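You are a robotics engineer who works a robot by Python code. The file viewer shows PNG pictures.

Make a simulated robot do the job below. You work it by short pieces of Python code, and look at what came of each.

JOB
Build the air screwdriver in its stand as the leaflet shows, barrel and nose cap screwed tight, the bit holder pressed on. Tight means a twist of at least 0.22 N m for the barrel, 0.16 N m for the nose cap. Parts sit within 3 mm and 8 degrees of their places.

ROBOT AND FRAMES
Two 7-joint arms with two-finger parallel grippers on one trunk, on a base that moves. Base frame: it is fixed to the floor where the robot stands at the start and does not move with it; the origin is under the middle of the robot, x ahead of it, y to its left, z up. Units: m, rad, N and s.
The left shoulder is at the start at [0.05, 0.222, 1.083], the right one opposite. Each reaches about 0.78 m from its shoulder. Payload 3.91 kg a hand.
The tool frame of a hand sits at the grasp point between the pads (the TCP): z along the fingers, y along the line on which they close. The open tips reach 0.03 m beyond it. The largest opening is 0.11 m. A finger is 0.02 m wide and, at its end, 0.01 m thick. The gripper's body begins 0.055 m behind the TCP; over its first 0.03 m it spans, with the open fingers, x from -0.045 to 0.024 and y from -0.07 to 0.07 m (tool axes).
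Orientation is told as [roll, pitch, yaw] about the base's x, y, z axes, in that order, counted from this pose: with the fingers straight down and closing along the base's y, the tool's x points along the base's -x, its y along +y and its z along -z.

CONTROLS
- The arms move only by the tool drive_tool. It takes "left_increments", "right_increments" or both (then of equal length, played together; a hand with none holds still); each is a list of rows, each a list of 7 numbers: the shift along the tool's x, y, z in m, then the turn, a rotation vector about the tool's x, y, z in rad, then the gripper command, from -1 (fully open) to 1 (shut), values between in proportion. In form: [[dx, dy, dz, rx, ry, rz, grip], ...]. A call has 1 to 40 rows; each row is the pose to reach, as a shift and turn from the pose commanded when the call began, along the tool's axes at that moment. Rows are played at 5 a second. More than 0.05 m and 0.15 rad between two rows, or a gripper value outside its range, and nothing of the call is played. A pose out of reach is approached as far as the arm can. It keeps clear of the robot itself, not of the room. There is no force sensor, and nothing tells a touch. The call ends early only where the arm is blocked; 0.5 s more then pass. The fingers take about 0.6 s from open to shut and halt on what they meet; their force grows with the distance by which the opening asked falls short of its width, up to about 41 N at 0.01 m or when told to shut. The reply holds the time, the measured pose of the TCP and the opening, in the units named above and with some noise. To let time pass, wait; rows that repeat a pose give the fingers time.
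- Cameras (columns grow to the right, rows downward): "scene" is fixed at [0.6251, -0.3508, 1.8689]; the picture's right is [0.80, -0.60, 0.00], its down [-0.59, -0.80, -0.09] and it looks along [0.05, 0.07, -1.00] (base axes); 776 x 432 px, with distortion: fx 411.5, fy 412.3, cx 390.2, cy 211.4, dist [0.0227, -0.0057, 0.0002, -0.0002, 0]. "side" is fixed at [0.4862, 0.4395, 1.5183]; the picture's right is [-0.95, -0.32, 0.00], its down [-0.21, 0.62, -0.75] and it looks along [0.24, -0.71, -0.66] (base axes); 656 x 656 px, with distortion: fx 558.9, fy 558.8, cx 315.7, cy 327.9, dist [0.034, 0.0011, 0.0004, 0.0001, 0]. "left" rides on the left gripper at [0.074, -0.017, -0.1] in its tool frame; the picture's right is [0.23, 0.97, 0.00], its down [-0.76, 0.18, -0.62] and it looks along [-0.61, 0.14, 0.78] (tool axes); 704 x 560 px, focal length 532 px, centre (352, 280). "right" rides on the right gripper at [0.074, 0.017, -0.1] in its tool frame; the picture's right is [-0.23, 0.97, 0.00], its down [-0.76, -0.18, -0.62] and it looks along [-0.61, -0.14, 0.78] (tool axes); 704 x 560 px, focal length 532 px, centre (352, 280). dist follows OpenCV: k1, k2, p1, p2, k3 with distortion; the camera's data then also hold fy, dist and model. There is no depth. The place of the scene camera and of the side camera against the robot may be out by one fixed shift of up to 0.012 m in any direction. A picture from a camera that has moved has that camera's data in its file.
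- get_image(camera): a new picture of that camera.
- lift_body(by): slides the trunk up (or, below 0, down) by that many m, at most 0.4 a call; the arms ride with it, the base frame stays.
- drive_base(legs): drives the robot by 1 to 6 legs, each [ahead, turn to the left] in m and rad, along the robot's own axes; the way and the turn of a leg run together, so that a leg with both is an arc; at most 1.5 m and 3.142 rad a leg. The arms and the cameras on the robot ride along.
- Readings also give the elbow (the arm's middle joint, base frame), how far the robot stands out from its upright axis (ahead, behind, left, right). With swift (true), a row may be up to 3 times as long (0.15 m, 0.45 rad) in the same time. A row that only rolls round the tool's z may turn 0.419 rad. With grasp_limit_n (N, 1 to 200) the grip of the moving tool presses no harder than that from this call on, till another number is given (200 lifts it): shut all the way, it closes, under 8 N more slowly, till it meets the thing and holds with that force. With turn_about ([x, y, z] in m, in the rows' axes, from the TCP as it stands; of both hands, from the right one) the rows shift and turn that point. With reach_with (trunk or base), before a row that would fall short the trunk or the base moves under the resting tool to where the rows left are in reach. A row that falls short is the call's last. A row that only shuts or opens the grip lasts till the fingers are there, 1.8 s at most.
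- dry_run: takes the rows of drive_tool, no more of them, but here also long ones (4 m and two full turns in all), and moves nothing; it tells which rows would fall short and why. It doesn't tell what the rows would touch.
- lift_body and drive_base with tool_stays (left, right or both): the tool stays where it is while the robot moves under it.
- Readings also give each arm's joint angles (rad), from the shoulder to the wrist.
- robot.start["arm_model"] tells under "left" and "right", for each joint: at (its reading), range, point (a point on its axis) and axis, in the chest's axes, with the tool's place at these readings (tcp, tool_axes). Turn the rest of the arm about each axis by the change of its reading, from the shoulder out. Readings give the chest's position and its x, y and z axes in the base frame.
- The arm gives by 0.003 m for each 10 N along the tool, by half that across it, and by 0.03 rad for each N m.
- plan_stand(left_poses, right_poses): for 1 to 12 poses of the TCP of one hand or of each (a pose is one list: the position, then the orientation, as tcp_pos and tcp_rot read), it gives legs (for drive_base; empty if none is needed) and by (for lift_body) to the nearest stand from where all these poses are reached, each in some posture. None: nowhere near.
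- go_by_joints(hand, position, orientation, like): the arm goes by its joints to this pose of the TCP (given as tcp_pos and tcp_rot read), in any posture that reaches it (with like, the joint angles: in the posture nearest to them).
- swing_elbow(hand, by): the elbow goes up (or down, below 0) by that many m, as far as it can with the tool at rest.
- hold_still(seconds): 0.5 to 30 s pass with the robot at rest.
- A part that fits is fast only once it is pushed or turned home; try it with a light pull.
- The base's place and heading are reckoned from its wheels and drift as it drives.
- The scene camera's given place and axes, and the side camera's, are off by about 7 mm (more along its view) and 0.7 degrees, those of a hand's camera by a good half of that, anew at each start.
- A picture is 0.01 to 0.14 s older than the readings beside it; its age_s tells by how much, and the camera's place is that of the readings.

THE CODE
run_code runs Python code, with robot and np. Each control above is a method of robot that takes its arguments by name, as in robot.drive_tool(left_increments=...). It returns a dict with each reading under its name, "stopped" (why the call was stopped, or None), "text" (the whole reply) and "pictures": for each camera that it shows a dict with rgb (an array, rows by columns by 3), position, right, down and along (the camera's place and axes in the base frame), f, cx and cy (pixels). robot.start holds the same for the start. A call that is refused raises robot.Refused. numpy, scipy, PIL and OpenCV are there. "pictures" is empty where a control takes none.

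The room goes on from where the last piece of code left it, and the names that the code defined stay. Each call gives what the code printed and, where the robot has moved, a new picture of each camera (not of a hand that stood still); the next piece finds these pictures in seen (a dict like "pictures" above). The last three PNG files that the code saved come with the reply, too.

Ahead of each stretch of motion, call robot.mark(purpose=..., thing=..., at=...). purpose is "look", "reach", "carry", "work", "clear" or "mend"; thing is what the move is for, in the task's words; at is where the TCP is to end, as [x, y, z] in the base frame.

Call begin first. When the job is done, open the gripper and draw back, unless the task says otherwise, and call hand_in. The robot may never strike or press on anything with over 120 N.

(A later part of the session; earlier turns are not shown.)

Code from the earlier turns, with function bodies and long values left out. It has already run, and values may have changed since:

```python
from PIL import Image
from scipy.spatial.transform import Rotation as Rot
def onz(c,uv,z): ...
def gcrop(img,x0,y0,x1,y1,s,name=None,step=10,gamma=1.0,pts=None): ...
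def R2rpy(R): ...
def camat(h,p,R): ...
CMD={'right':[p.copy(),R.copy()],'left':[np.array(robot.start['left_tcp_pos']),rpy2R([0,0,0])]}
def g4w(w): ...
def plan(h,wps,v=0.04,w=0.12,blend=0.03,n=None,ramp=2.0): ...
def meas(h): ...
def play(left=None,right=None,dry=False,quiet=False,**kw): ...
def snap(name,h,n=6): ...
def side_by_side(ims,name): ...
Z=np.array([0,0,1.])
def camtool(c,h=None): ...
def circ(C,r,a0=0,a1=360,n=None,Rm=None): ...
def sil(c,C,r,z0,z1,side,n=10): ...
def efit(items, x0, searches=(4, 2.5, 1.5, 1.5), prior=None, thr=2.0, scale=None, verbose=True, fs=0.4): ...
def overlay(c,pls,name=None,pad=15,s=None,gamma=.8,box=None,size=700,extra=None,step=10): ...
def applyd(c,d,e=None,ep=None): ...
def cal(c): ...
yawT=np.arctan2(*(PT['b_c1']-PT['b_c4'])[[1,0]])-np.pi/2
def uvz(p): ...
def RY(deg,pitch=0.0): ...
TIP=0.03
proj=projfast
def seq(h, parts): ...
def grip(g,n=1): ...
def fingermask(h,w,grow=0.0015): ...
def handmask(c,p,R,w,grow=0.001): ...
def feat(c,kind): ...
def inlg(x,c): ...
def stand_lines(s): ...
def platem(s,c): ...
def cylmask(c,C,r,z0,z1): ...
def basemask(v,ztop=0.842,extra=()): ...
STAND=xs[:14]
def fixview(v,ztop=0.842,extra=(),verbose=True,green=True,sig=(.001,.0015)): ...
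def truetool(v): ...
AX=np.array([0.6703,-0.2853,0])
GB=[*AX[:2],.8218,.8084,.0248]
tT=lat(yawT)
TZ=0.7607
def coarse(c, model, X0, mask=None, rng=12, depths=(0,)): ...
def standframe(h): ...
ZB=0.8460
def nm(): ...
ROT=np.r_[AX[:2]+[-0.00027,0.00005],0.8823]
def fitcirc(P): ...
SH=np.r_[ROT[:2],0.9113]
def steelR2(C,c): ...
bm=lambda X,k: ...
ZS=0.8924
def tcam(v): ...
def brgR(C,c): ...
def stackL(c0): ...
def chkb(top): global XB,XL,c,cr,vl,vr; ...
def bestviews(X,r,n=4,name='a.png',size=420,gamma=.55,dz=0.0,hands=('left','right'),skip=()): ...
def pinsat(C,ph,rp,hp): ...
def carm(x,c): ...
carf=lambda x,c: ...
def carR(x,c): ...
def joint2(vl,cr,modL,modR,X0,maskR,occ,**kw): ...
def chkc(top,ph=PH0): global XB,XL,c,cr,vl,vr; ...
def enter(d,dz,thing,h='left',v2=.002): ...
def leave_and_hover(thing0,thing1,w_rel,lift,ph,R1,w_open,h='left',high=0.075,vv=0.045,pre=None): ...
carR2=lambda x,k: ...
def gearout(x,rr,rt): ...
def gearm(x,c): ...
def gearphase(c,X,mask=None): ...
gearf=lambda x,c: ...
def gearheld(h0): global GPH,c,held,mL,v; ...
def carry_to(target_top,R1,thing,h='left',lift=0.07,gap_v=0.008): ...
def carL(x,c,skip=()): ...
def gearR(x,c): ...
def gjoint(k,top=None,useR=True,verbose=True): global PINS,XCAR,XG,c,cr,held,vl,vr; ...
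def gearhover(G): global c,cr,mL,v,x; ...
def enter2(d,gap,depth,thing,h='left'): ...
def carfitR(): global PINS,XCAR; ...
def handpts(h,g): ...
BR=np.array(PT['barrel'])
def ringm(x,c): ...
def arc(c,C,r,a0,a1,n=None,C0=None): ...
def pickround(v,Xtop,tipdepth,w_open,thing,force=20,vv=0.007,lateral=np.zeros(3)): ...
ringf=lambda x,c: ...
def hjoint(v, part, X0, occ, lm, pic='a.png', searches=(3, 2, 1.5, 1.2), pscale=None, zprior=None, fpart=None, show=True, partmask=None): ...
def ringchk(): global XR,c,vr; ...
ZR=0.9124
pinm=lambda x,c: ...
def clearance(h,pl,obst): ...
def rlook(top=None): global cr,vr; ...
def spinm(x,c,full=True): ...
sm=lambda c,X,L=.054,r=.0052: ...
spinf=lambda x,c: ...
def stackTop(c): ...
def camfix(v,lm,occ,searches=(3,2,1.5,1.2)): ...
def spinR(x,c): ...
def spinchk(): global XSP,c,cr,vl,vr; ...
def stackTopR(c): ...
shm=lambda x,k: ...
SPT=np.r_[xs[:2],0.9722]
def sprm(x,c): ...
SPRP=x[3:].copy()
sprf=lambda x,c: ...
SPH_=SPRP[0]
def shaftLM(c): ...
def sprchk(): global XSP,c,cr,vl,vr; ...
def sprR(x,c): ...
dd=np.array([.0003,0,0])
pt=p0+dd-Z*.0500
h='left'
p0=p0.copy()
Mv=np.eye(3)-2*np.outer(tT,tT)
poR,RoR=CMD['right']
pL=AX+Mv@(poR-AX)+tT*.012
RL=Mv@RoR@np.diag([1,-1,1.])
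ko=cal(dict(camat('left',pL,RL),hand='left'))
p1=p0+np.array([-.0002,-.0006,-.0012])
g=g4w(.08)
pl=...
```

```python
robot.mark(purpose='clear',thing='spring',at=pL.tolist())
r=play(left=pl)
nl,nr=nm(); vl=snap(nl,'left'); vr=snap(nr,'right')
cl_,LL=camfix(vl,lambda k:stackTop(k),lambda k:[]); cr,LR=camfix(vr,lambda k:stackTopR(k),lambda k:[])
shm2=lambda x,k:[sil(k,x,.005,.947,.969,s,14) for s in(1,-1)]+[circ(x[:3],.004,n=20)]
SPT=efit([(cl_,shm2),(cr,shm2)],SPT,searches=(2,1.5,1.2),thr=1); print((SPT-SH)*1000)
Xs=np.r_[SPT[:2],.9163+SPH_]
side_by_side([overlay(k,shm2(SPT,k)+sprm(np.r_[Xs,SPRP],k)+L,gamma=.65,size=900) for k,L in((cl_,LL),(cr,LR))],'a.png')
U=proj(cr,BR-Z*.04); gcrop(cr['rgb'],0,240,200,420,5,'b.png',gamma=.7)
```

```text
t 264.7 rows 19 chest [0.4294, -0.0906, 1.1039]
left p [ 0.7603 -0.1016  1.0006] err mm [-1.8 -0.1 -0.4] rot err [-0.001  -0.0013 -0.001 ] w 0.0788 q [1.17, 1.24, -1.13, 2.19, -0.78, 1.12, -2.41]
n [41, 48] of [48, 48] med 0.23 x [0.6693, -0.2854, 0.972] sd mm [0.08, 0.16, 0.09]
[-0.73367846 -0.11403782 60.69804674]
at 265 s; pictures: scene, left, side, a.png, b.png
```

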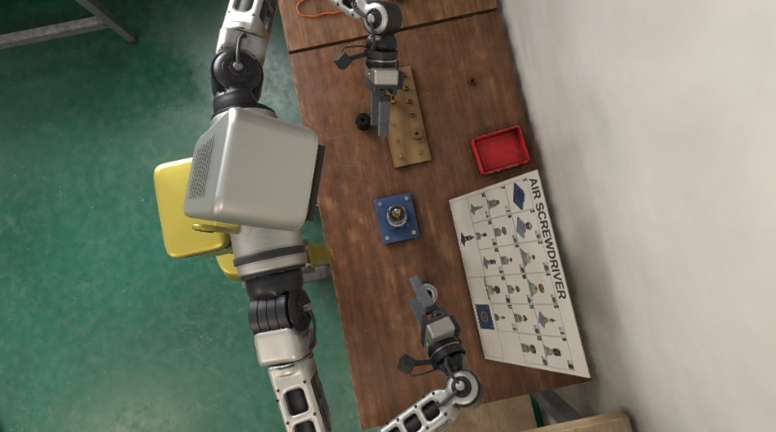

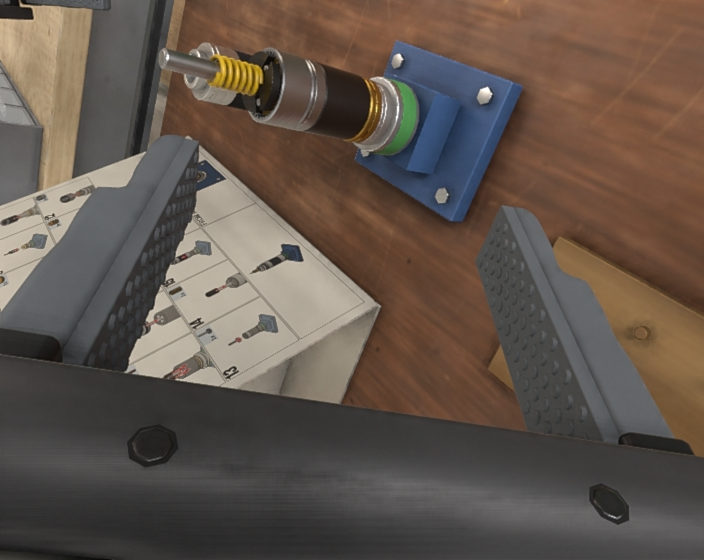

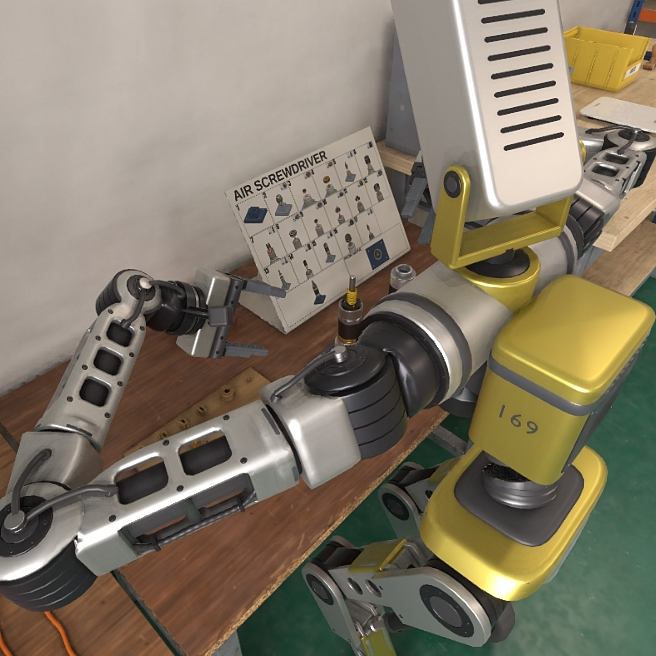

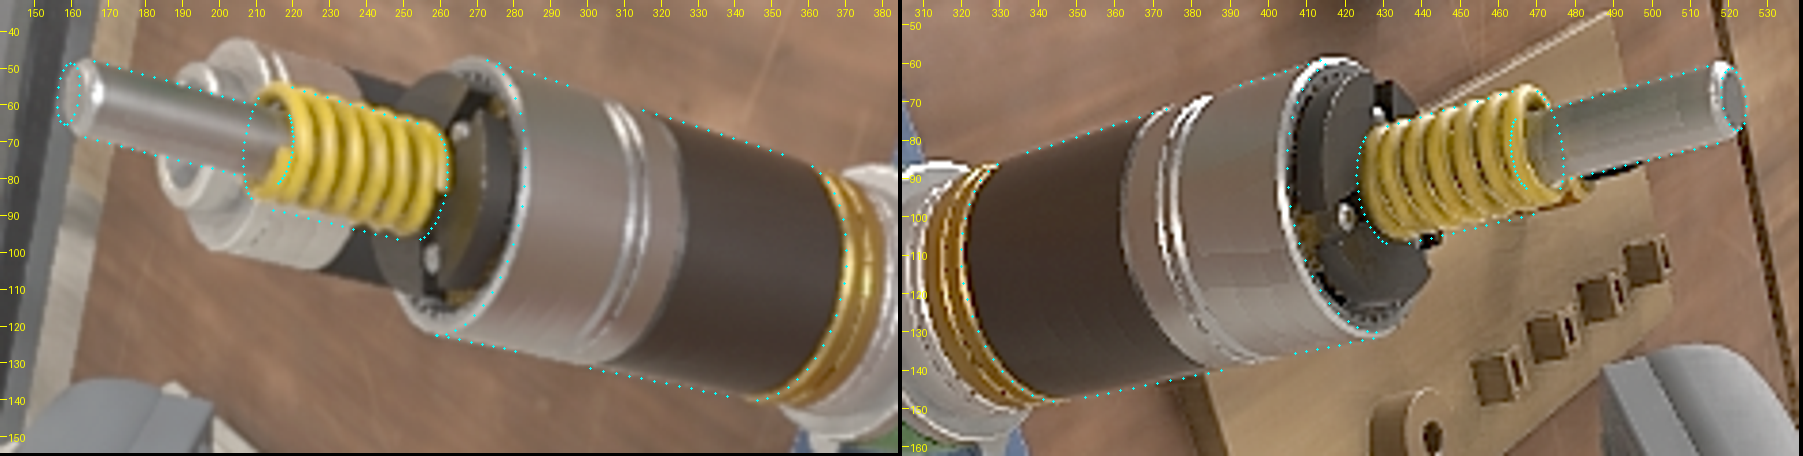

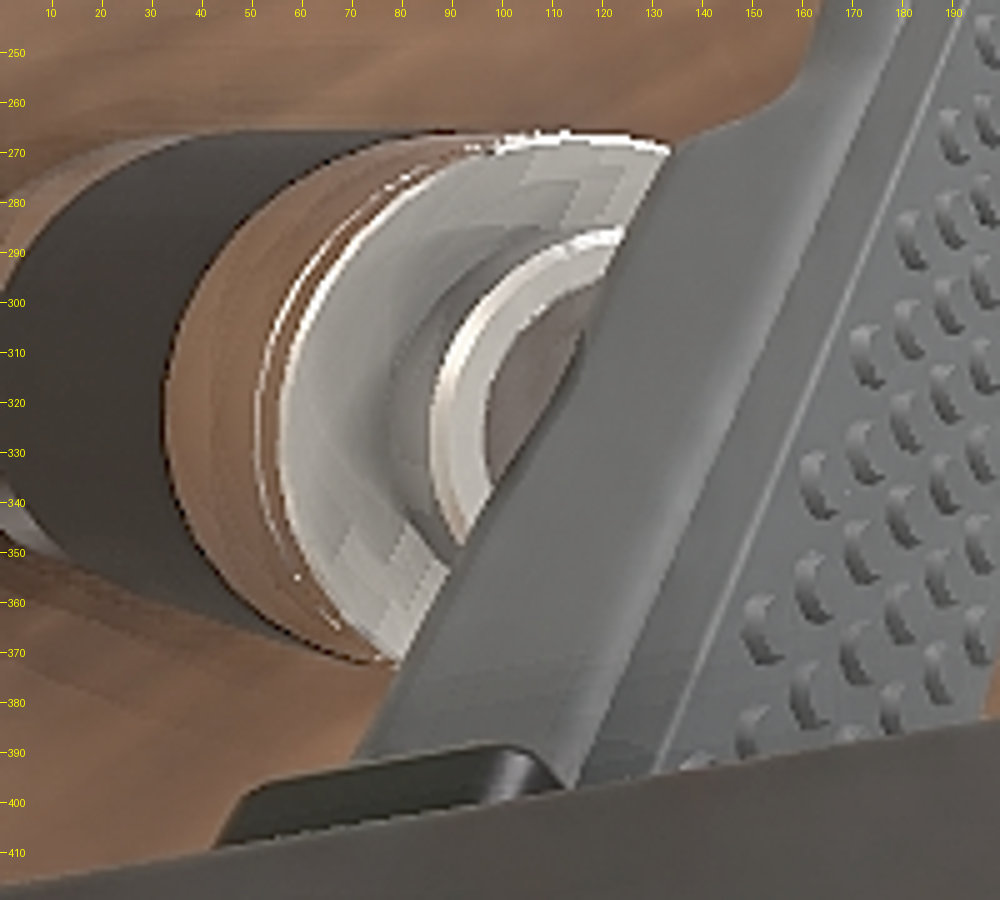

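```python
h='right'; p0,R0=CMD[h]; R1=RY(22); ph=BR+Z*(.006+TIP); g=g4w(.07)
pl=plan(h,[(ph+Z*.04,R1,g),(ph,R1,g)],v=[.03,.012],w=.11,blend=.015)
cl=clearance(h,pl,{'barrel':(BR,.026,.858),'neck':(BR,.016,.869)}); print(len(pl),cl); play(right=pl,dry=True)
assert min(cl['barrel'][0],cl['neck'][0])>.012
robot.mark(purpose='reach',thing='barrel',at=ph.tolist()); r=play(right=pl)
v=snap(nm()[1],'right'); c=cal(v); U=proj(c,BR); gcrop(c['rgb'],U[0]-110,0,U[0]+110,U[1]+80,4.5,'a.png',gamma=.7,pts=proj(c,circ(BR,.015)))
vl=snap(nm()[0],'left'); cl_,LL=camfix(vl,lambda k:stackTop(k),lambda k:[])
```

```text
16 {'barrel': (0.0185, 15), 'neck': (0.0197, 15), 'leaflet': (0.1351, 15)}
16 rows; every row is in reach
t 268.1 rows 16 chest [0.4307, -0.0927, 1.1038]
right p [ 0.6103 -0.4783  0.9016] err mm [-2.1  1.5 -2.6] rot err [-0.005   0.0002  0.0054] w 0.0705 q [0.86, 1.21, -0.82, 2.28, -1.71, 1.78, -2.56]
at 268 s; pictures: scene, right, side, a.png
```

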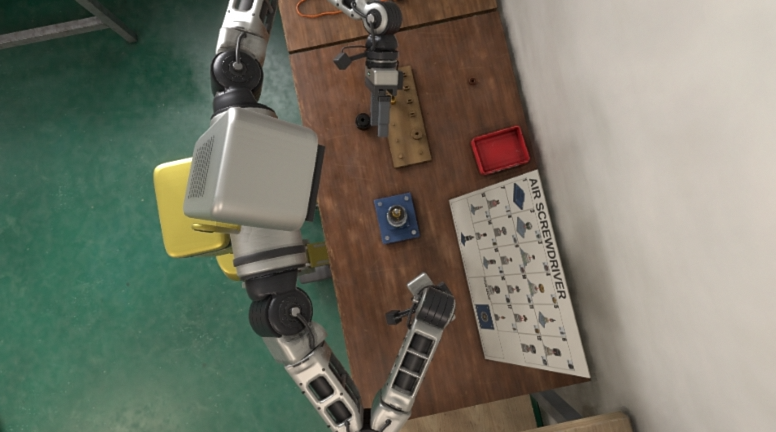

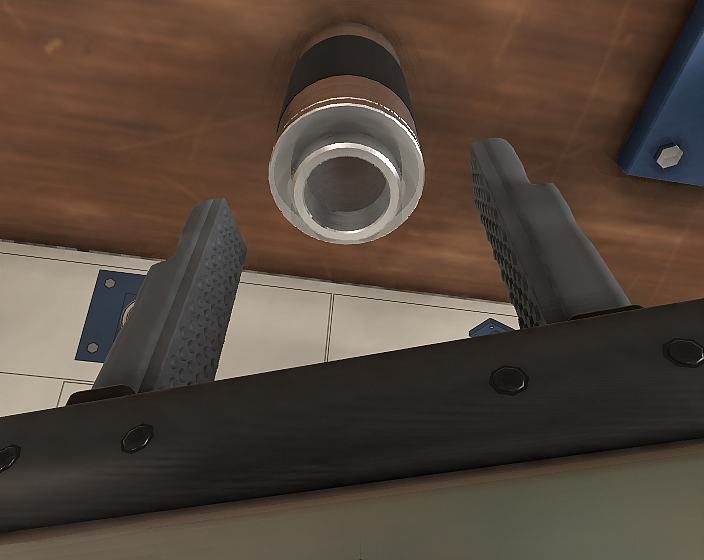

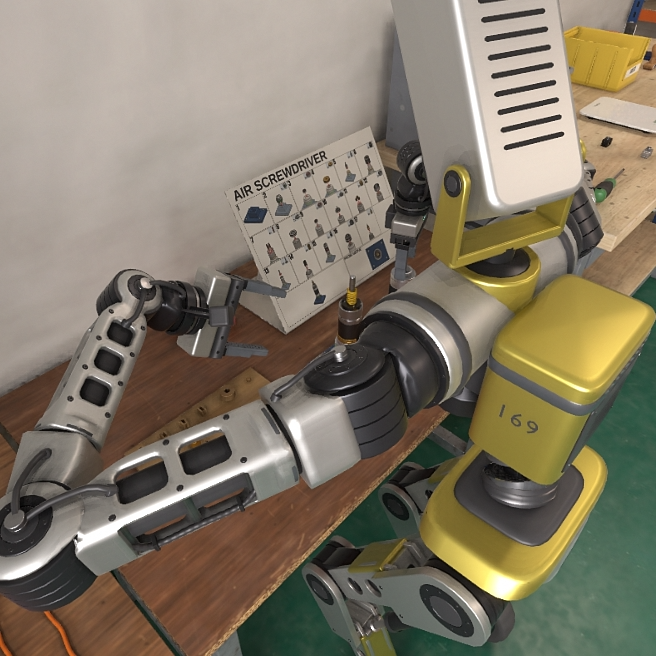

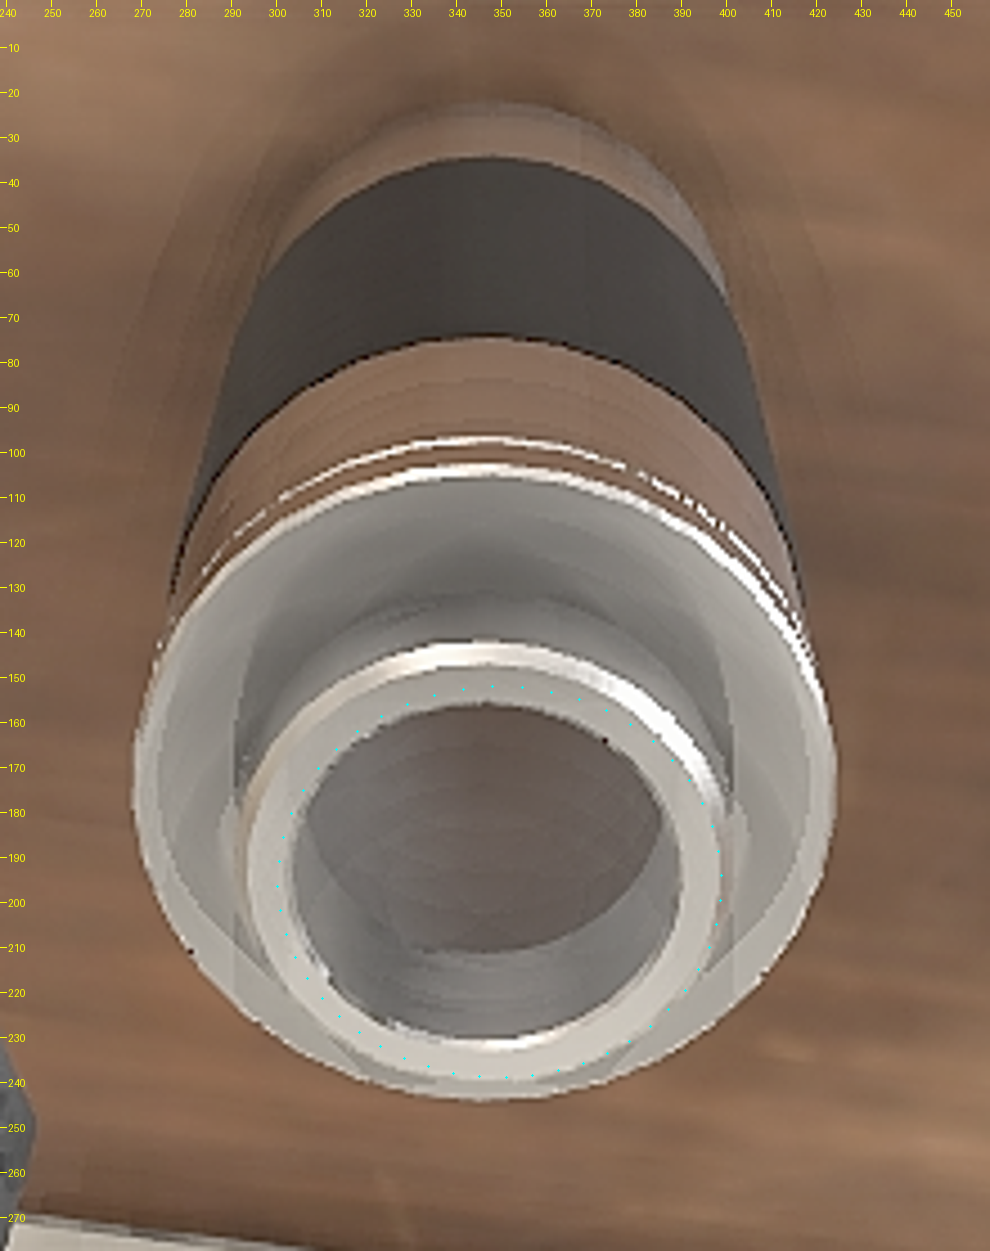

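```python
def barm(x,c,tilt=None):
    C=np.array(x[:3]); rb,rn,hs,rf,rB,d1,d2,H,rS=x[3:12]
    o=[arc(c,C,rb,-100,100),arc(c,C,rn,-60,60),arc(c,C,rn+.0001,130,230),arc(c,C-Z*hs,rf,-55,55),arc(c,C-Z*hs,rf+.0002,125,235),
       arc(c,C-Z*d1,rS,-65,65),arc(c,C-Z*d2,rS,-65,65),arc(c,C-Z*H,rB,-50,50)]+[sil(c,C,rS,C[2]-d2+.003,C[2]-d1-.003,s,12) for s in(1,-1)]
    if tilt is not None:
        Rm=Rot.from_rotvec([tilt[0],tilt[1],0]).as_matrix(); o=[(p-C)@Rm.T+C for p in o]
    return o
zt=BR[2]; a,rb,_=fitcirc([onz(c,np.array(u,float),zt) for u in [(346.5,155.7),(303,192),(390,192),(346.5,232.3)]]); print(a,rb,uvz(np.r_[a,zt]))
Ct=np.r_[a,zt]; e=(c['position']-Ct); e[2]=0; e/=np.linalg.norm(e)
def zat(row,r):
    zs=np.linspace(.74,.88,1401); U=proj(c,np.array([np.r_[(Ct+e*r)[:2],z] for z in zs])); return zs[np.abs(U[:,1]-row).argmin()]
print([(row,round(zt-zat(row,r),4)) for row,r in[(105.3,.0244),(74,.0253),(34,.0253),(22,.025),(131,.0167)]], np.linalg.norm(onz(c,np.array([346.5,147.5]),zt)-Ct))
hs0,d10,d20,H0=[zt-zat(row,r) for row,r in[(105.3,.0244),(74,.0253),(34,.0253),(22,.025)]]
x=efit([(c,barm)],np.r_[Ct,rb,.0158,hs0,.0244,.025,d10,d20,H0,.0253],searches=(2,1.5,1.2),thr=1,prior=lambda x:[(x[2]-x[10]-TZ)*1e4,(x[11]-x[7]-.0003)*1e4])
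pt_,Rt_=truetool(v); print('tool',Rt_.T@(x[:3]-pt_)*1000,'cam z',pt_[2],meas('right')[0][2])
side_by_side([overlay(c,barm(x,c),gamma=.7,size=900),overlay(cl_,barm(x,cl_)+[sil(cl_,x,x[7],x[2]-x[8],x[2]-x[5],s) for s in(1,-1)],gamma=.7,size=900)],'a.png')
```

```text
[ 0.61141062 -0.48053639] 0.013191275463212792 [ 0.7572 -0.1771  0.8682]
[(105.3, np.float64(0.0095)), (74, np.float64(0.035)), (34, np.float64(0.085)), (22, np.float64(0.1061)), (131, np.float64(0.0093))] 0.01568803915618383
n [159] of [163] med 0.2 x [0.612, -0.481, 0.8671, 0.0134, 0.016, 0.0101, 0.0245, 0.0252, 0.0344, 0.0854, 0.1064, 0.0255] sd mm [0.14, 0.05, 0.26, 0.04, 0.04, 0.09, 0.05, 0.1, 0.23, 0.3, 0.26, 0.08]
tool [-1.19972013 -1.64362864 35.18168872] cam z 0.9023060411131506 0.9016
at 268 s; pictures: a.png
```

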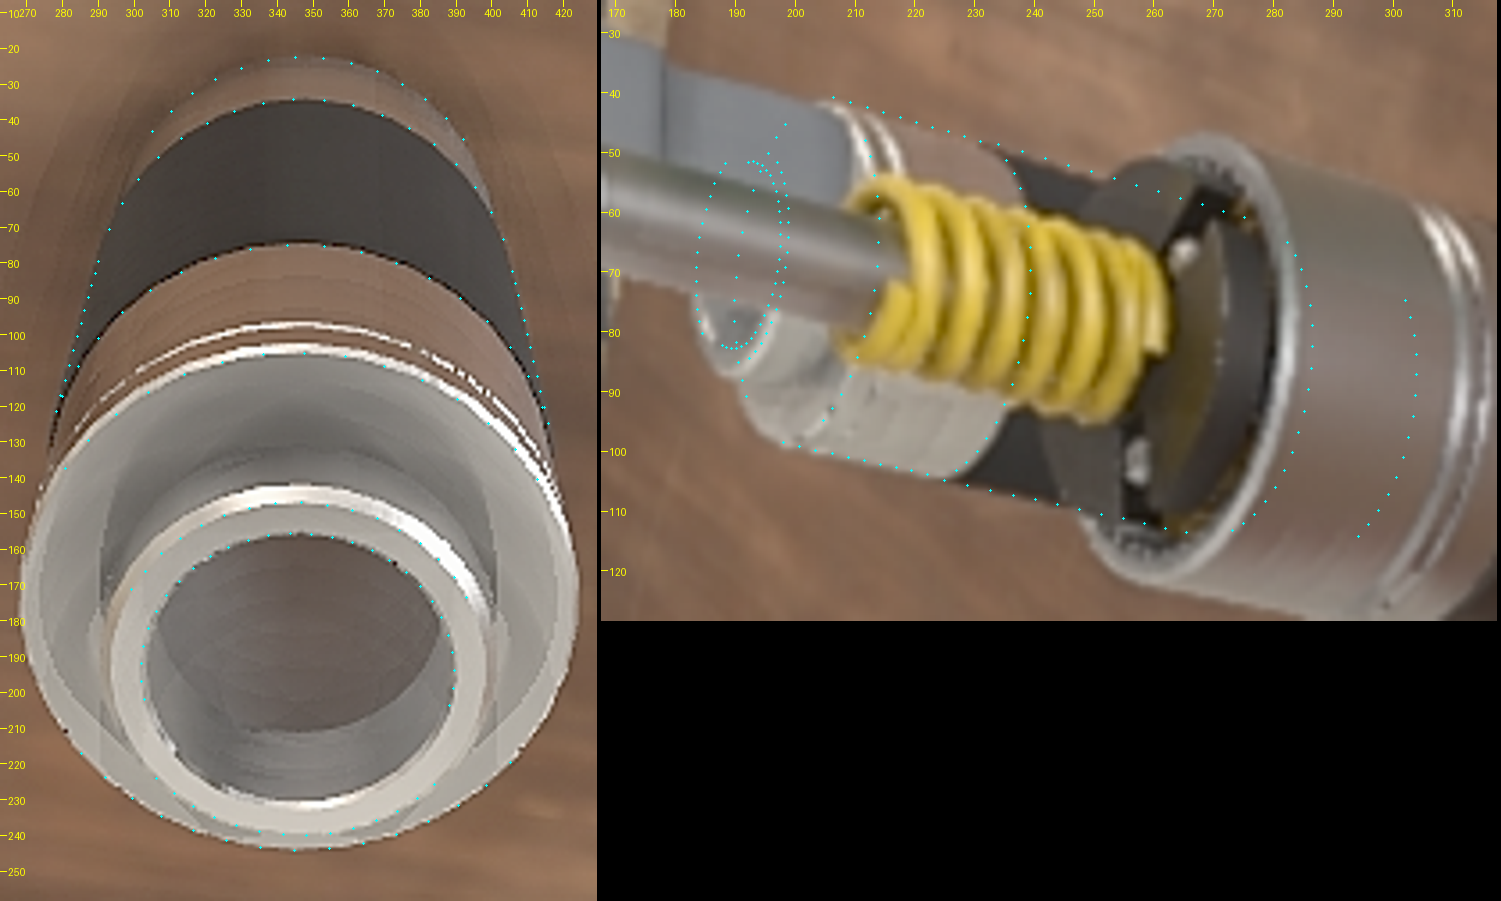

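```python
BARP=x[3:].copy(); BH=BARP[7]
r=pickround(v,x[:3],0.033,0.060,'barrel',force=28,vv=.009)
v=snap(nm()[1],'right'); c=cal(v); mR=fingermask('right',v['w'],.001); pt_,Rt_=truetool(v)
barf=lambda x,c: barm(np.r_[x[:3],BARP],c,x[3:5] if len(x)>3 else None)
X0=coarse(c,barf,pt_+Rt_@np.array([0,0,-.003]),mR,rng=7,depths=(-.002,0,.002))
x=efit([(c,barf,mR)],np.r_[X0,0,0],searches=(2,1.5,1.2),thr=1,scale=[1e-3]*3+[.01]*2); held=Rt_.T@(x[:3]-pt_); print('held',held*1000,'tilt',x[3:5],'tool tilt',Rot.from_matrix(Rt_@CMD['right'][1].T).as_rotvec())
overlay(c,barf(x,c),'a.png',gamma=.7,size=900)
h='right'; sv=[q.copy() for q in CMD[h]]; p0,R0=CMD[h]; R1=RY(75)
pt=np.r_[ROT[:2],ZR+.010+BH]-R1@held; ptop=np.r_[pt[:2],0.972+.013+BH+held[2]]
pl=plan(h,[(p0+Z*.05,),(ptop+(p0-pt)*np.array([.4,.4,0])-Z*.004,RY(60)),(ptop+Z*.004,R1),(pt+Z*.015,R1),(pt,R1)],v=[.025,.04,.03,.015,.008],blend=.02)
print(len(pl),ptop); play(right=pl,dry=True)
def barclear(pl):
    o=[]
    for p,R,g in pl:
        B=p+R@(held+[0,0,BH]); d=np.linalg.norm(B[:2]-AX[:2]); o.append((round(d*1000),round(B[2],3)))
    return o
print(barclear(pl))
```

```text
shift [  1.1  -1.9 -38.2]
t 270.9 rows 8 chest [0.4307, -0.0927, 1.1038]
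right p [ 0.6098 -0.4805  0.8647] err mm [-2.2  0.5  0.6] rot err [-0.0059  0.0013  0.0055] w 0.0497 q [0.77, 1.21, -0.87, 2.26, -1.81, 1.69, -2.59]
n [152] of [163] med 0.25 x [0.6123, -0.4817, 0.8682, -0.0021, 0.0007] sd mm [0.07, 0.04, 0.12, 0.7, 0.65]
held [-1.01762281e+00  1.49999749e-03 -2.63980315e+00] tilt [-0.0021293   0.00071769] tool tilt [-0.00717812  0.00224108  0.00528022]
18 [ 0.66937696 -0.28603045  1.08879308]
18 rows; every row is in reach
[(204, np.float64(0.766)), (204, np.float64(0.784)), (201, np.float64(0.808)), (184, np.float64(0.838)), (163, np.float64(0.867)), (142, np.float64(0.897)), (121, np.float64(0.926)), (99, np.float64(0.956)), (75, np.float64(0.979)), (47, np.float64(0.984)), (19, np.float64(0.987)), (1, np.float64(0.978)), (0, np.float64(0.964)), (0, np.float64(0.95)), (0, np.float64(0.938)), (0, np.float64(0.93)), (0, np.float64(0.924)), (0, np.float64(0.922))]
at 271 s; pictures: scene, right, side, a.png
```

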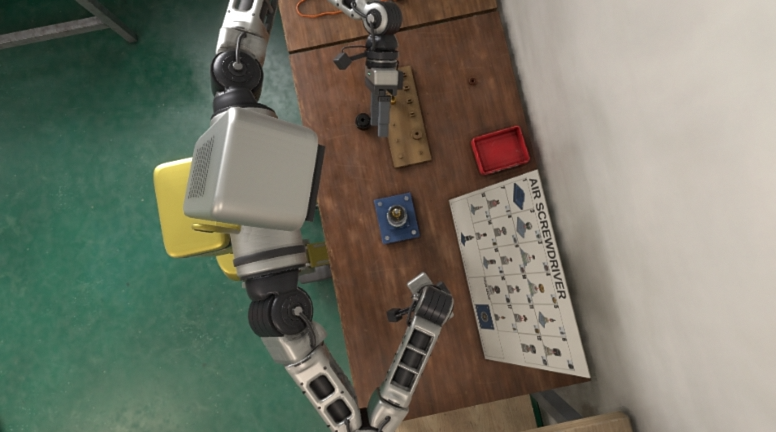

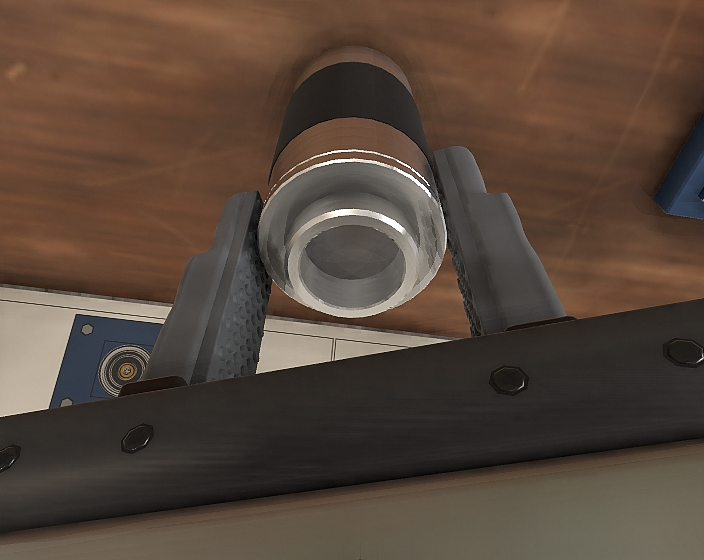

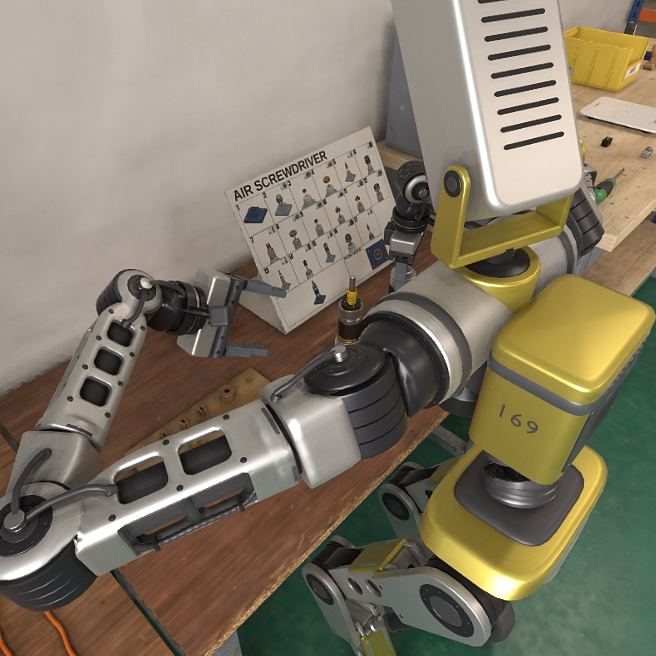

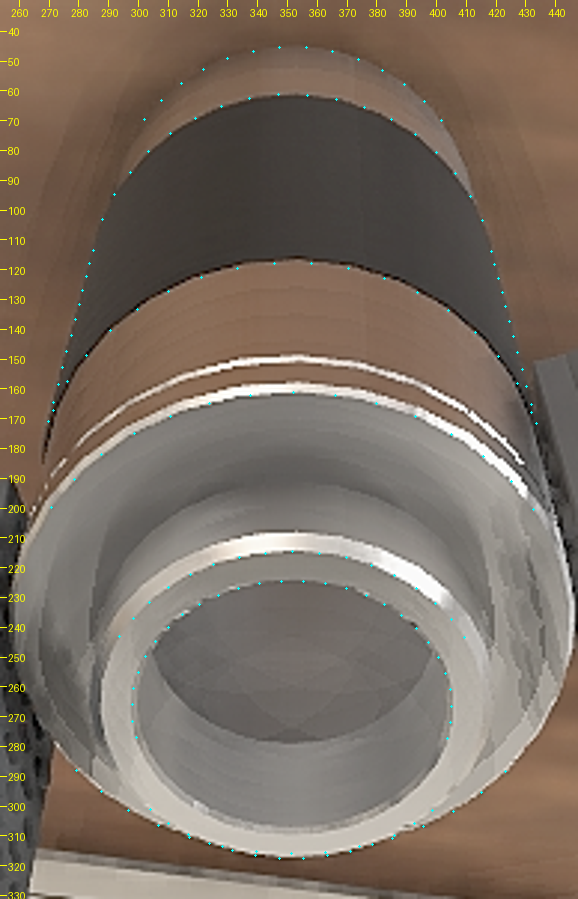

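```python
h='right'; standframe(h); p0,R0=CMD[h]
pt=np.r_[ROT[:2],ZR+.010+BH]-R1@held+np.array([.0004,-.0014,.001]); ptop=np.r_[pt[:2],0.972+.018+BH+held[2]]
pl=plan(h,[(p0+Z*.05,),(ptop+(p0-pt)*np.array([.4,.4,0])-Z*.004,RY(60)),(ptop+Z*.004,R1),(pt+Z*.015,R1),(pt,R1)],v=[.025,.038,.026,.014,.007],blend=.018)
print(len(pl),barclear(pl))
robot.mark(purpose='carry',thing='barrel',at=pt.tolist()); r=play(right=pl)
nl,nr=nm(); vl=snap(nl,'left'); vr=snap(nr,'right'); Image.fromarray(vl['rgb']).save('b.png')
```

```text
19 [(204, np.float64(0.768)), (204, np.float64(0.786)), (202, np.float64(0.811)), (184, np.float64(0.842)), (162, np.float64(0.872)), (141, np.float64(0.902)), (120, np.float64(0.932)), (99, np.float64(0.963)), (75, np.float64(0.985)), (50, np.float64(0.989)), (25, np.float64(0.992)), (4, np.float64(0.987)), (1, np.float64(0.974)), (1, np.float64(0.96)), (1, np.float64(0.947)), (1, np.float64(0.937)), (1, np.float64(0.93)), (1, np.float64(0.925)), (1, np.float64(0.923))]
t 275.0 rows 19 chest [0.4291, -0.092, 1.1069]
right p [ 0.6687 -0.2875  1.0268] err mm [-1.1 -0.1 -0.4] rot err [-0.0004  0.0042  0.0054] w 0.0497 q [1.76, 0.54, -1.35, 2.17, -1.25, 1.74, -2.78]
at 275 s; pictures: scene, right, side, b.png
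```

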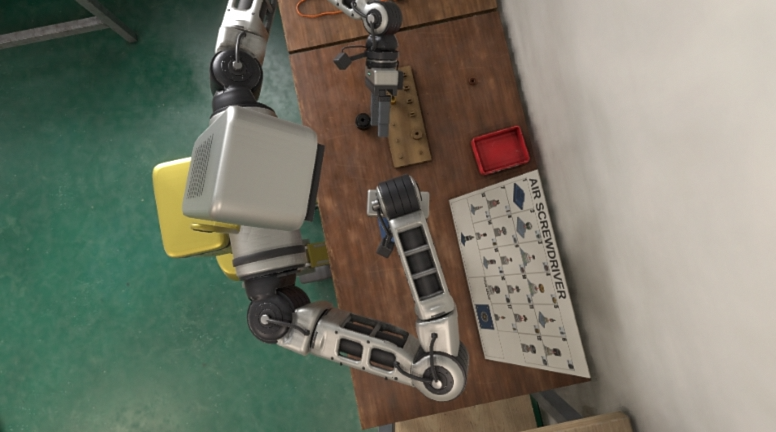

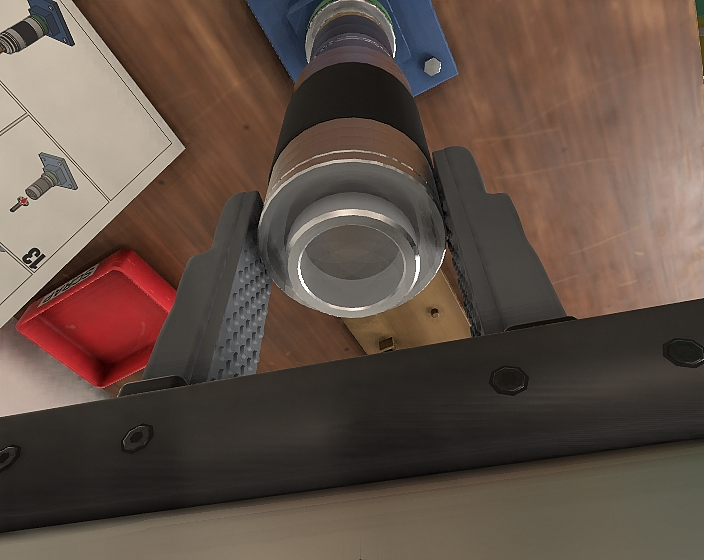

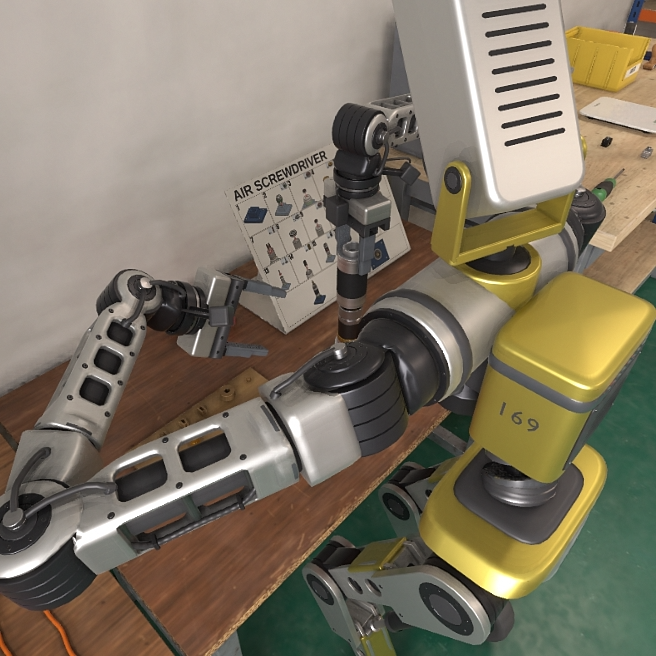

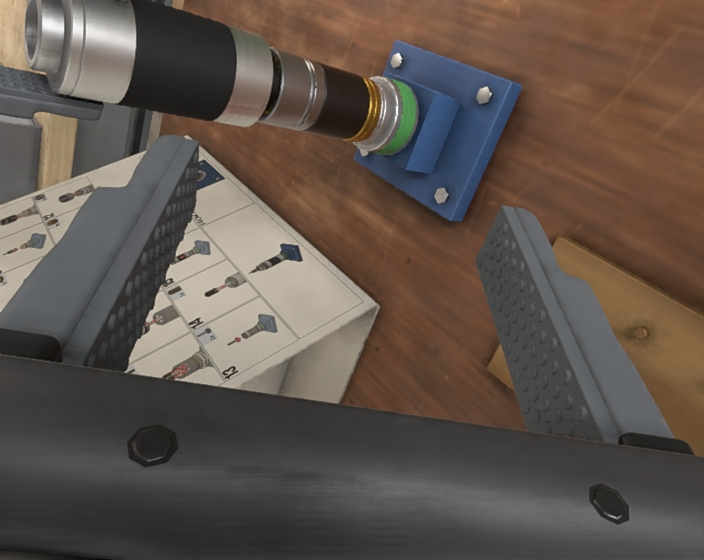

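```python
def bartilt(o,x):
    C=np.array(x[:3]); Rm=Rot.from_rotvec([x[3],x[4],0]).as_matrix(); return [(p-C)@Rm.T+C for p in o]
def barL(x,c):
    C=np.array(x[:3]); rb,rn,hs,rf,rB,d1,d2,H,rS=BARP
    o=[arc(c,C-Z*d1,rS,-75,75,n=24),arc(c,C-Z*d2,rS,-75,75,n=24),arc(c,C-Z*H,rB,-75,75,n=24),arc(c,C,rb,-180,180,n=30)]+[sil(c,C,rS,C[2]-d2+.002,C[2]-d1-.002,s,24) for s in(1,-1)]+[sil(c,C,rB,C[2]-H+.002,C[2]-d2-.002,s,10) for s in(1,-1)]
    return bartilt(o,x)
def barbot(x): return bartilt([np.array([x[:3]])-Z*BH],x)[0][0]
def lowLM(c,zmax):
    L=[arc(c,np.r_[AX[:2],ZB],.021,-70,70)] if zmax>ZB+.002 else []
    if zmax>.86: L+=[sil(c,AX,.021,ZB+.004,min(ROT[2]-.002,zmax-.002),s,12) for s in(1,-1)]
    if zmax>.913: L+=[sil(c,ROT,.0209,ZS+.003,ZR-.002,s,8) for s in(1,-1)]
    return L
def barchk(new=True,pic='a.png'):
    global vl,vr,c,cl_,XBAR
    if new: nl,nr=nm(); vl=snap(nl,'left'); vr=snap(nr,'right')
    p,R=camtool(vr); X=p+R@held; zb=X[2]-BH
    occ=lambda k:[cylmask(k,X,.0275,zb-.002,X[2]+.002)]
    cl_,LL=camfix(vl,lambda k:lowLM(k,zb) or [arc(k,np.r_[AX[:2],.8025],.02,0,5)],occ)
    vr.pop('e',None); c0=cal(vr); c0['pos0']=c0['position']; oc=occ(c0); fm=fingermask('right',vr['w'],.001)
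    m=basemask(vr,0.847,[cylmask(c0,AX,.027,.83,.93)]+oc); mk=lambda q:(lambda x: applyd(q,np.zeros(6),x[:6])); LR=lowLM(c0,zb)
    fixview(vr,0.847,extra=[cylmask(c0,AX,.027,.83,.93)]+oc,green=False,verbose=False); e0=vr['e']; p,R=truetool(vr); X=p+R@held
    tl=Rot.from_matrix(R@RY(np.degrees(R2rpy(R)[2]-yawT)).T).as_rotvec()[:2]
    mLm=fingermask('left',vl['w'],.001)+handmask(cl_,p,R,vr['w'])
    xl=efit([(cl_,barL,mLm)],np.r_[X,tl],searches=(4,3,2,1.5),thr=1,scale=[1e-3]*3+[.01]*2,prior=lambda x:np.r_[(x[:2]-X[:2])/.002*.4,(x[3:5]-tl)/.01*.4],verbose=False)
    it=[(mk(feat(c0,'blue')),lambda x,c:platem(STAND,c),m),(mk(c0),lambda x,c:stand_lines(STAND)[1],m),(mk(c0),lambda x,c:barf(x[6:],c),fm),(cl_,lambda x,c:barL(x[6:],c),mLm)]
    if LR: it.append((mk(c0),lambda x,c:LR,fm+oc))
    it.append((mk(feat(c0,'green')),lambda x,c:inlg(GB,c),fm+oc+[cylmask(c0,AX,.0225,.832,.92)]))
    x=efit(it,np.r_[e0,(X+xl[:3])/2,(tl+xl[3:5])/2],prior=lambda x:x[:6]/([.001]*3+[.0015]*3)*0.8,searches=(4,3,2,1.5,1.2),thr=1,scale=[1e-3]*9+[.01]*2,verbose=False)
    n=[int(o[2].sum()) for o in efit.obs]; vr['e']=x[:6]; c=cal(vr); c['pos0']=c['position']; XBAR=x[6:]; p,R=truetool(vr); B=barbot(XBAR)
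    print('n',n,'left only: top',((xl[:2]-AX[:2])*1000).round(2),'bottom',((barbot(xl)[:2]-AX[:2])*1000).round(2),'z',barbot(xl)[2].round(4))
    print('joint: top',((XBAR[:2]-AX[:2])*1000).round(2),'bottom',((B[:2]-AX[:2])*1000).round(2),'z',B[2].round(4),'tilt',(XBAR[3:5]*1000).round(1),'in tool',(R.T@(XBAR[:3]-p)*1000).round(2),'true-cmd',((p-vr['cmd'][0])*1000).round(2),(Rot.from_matrix(R@vr['cmd'][1].T).as_rotvec()*1000).round(1))
    side_by_side([overlay(c,barf(XBAR,c)+LR+inlg(GB,c),gamma=.7,size=800),overlay(cl_,barL(XBAR,cl_)+LL,gamma=.7,size=1200)],pic)
    return B
B=barchk(False)
```

```text
n [27, 18, 156, 128, 25, 21] left only: top [-0.09 -1.67] bottom [-0.39 -0.29] z 0.9204
joint: top [ 0.35 -0.79] bottom [-0.51 -0.44] z 0.9207 tilt [3.3 8.1] in tool [-1.07  0.04 -2.62] true-cmd [ 0.21  0.49 -2.66] [-0.5  5.   6.5]
at 275 s; pictures: a.png
```

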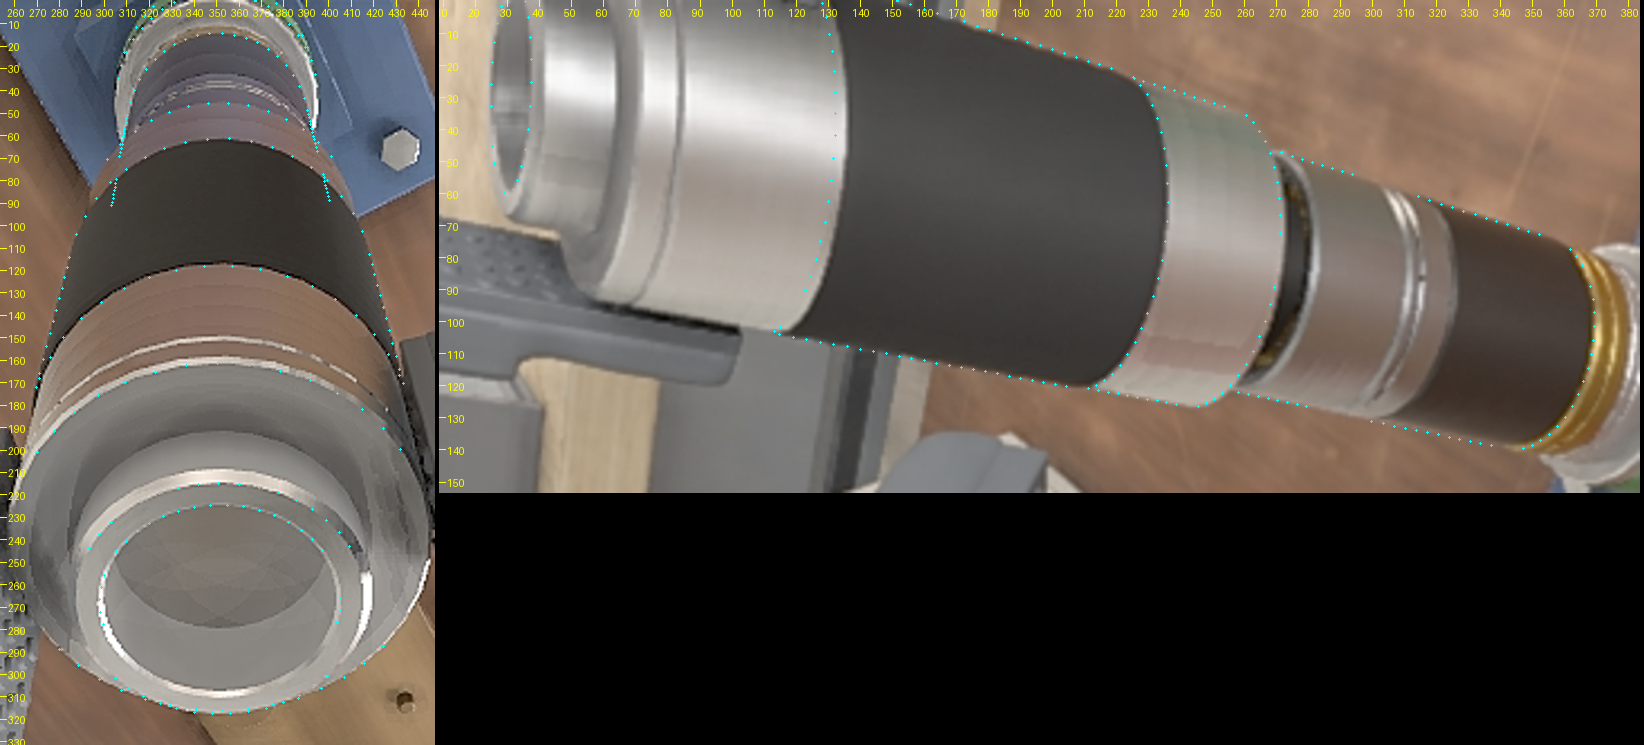

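```python
BARP0=BARP.copy()
def withP(fn):
    def f(x,c):
        global BARP
        sv=BARP; BARP=x[5:]
        try: return fn(x[:5],c)
        finally: BARP=sv
    return f
p,R=truetool(vr); mLm=fingermask('left',vl['w'],.001)+handmask(cl_,p,R,vr['w']); P0=BARP.copy(); P0[5]=.036
x=efit([(c,withP(barf),fingermask('right',vr['w'],.001)),(cl_,withP(barL),mLm)],np.r_[XBAR,P0],searches=(3,2,1.5,1.2),thr=1,scale=[1e-3]*3+[.01]*2+[1e-3]*9)
BARP=x[5:].copy(); BH=BARP[7]; print(BARP*1000)
B=barchk(False)
```

```text
n [153, 151] of [163, 170] med 0.21 x [0.6706, -0.2861, 1.0271, 0.0016, 0.0074, 0.0131, 0.016, 0.01, 0.0245, 0.0249, 0.0359, 0.0855, 0.1075, 0.0253] sd mm [0.03, 0.03, 0.04, 0.71, 0.56, 0.04, 0.03, 0.08, 0.03, 0.07, 0.08, 0.08, 0.12, 0.04]
[ 13.11540764  16.00048005   9.98444026  24.5052062   24.8703542
  35.87082942  85.50392394 107.52601866  25.28745503]
n [27, 18, 156, 152, 24, 21] left only: top [ 0.32 -0.68] bottom [-0.41 -0.81] z 0.9196
joint: top [ 0.47 -0.8 ] bottom [-0.46 -0.58] z 0.9196 tilt [2.1 8.6] in tool [-1.08  0.05 -2.51] true-cmd [ 0.32  0.46 -2.57] [-0.6  5.4  6.5]
at 275 s; pictures: a.png
```

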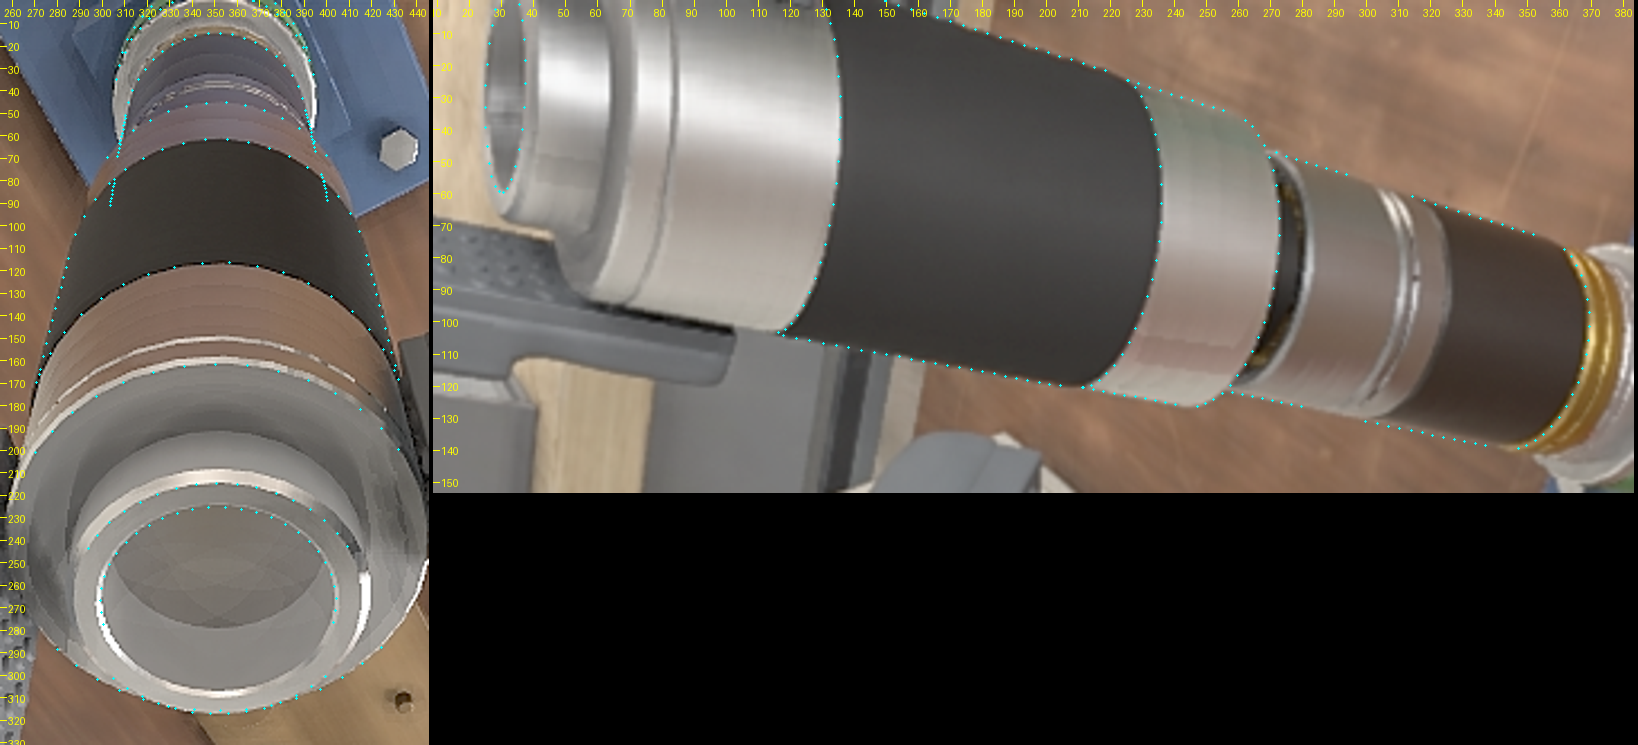

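```python
held=np.array([-.00108,.00005,-.0025])
def adjust(h,d,rv,v,thing,purpose='carry',first=None):
    p0,R0=CMD[h]; R1=Rot.from_rotvec(rv).as_matrix()@R0; pt=p0+np.array(d)
    robot.mark(purpose=purpose,thing=thing,at=pt.tolist())
    wps=[(pt,R1)] if first is None else [(p0+np.r_[d[:2],-first],R1),(pt,R1)]
    return play(**{h:plan(h,wps,v=v,blend=.0005,ramp=1.5 if first else 1)})
r=adjust('right',[-.00055,.0008,-.005],[-.002,-.008,0],.002,'barrel')
B=barchk()
```

```text
t 275.9 rows 4 chest [0.4291, -0.0921, 1.1069]
right p [ 0.6679 -0.2853  1.0211] err mm [-1.3  1.3 -1.1] rot err [-0.0039  0.0025  0.0064] w 0.0497 q [1.76, 0.54, -1.36, 2.18, -1.26, 1.73, -2.77]
n [27, 18, 155, 154, 23, 20] left only: top [-0.56  1.04] bottom [-0.48  0.42] z 0.9155
joint: top [-0.37  1.08] bottom [-0.47  0.81] z 0.9156 tilt [-2.5  0.9] in tool [-1.12  0.03 -2.45] true-cmd [ 0.02  1.52 -1.56] [-3.   5.5  6.6]
at 276 s; pictures: scene, right, side, a.png
```

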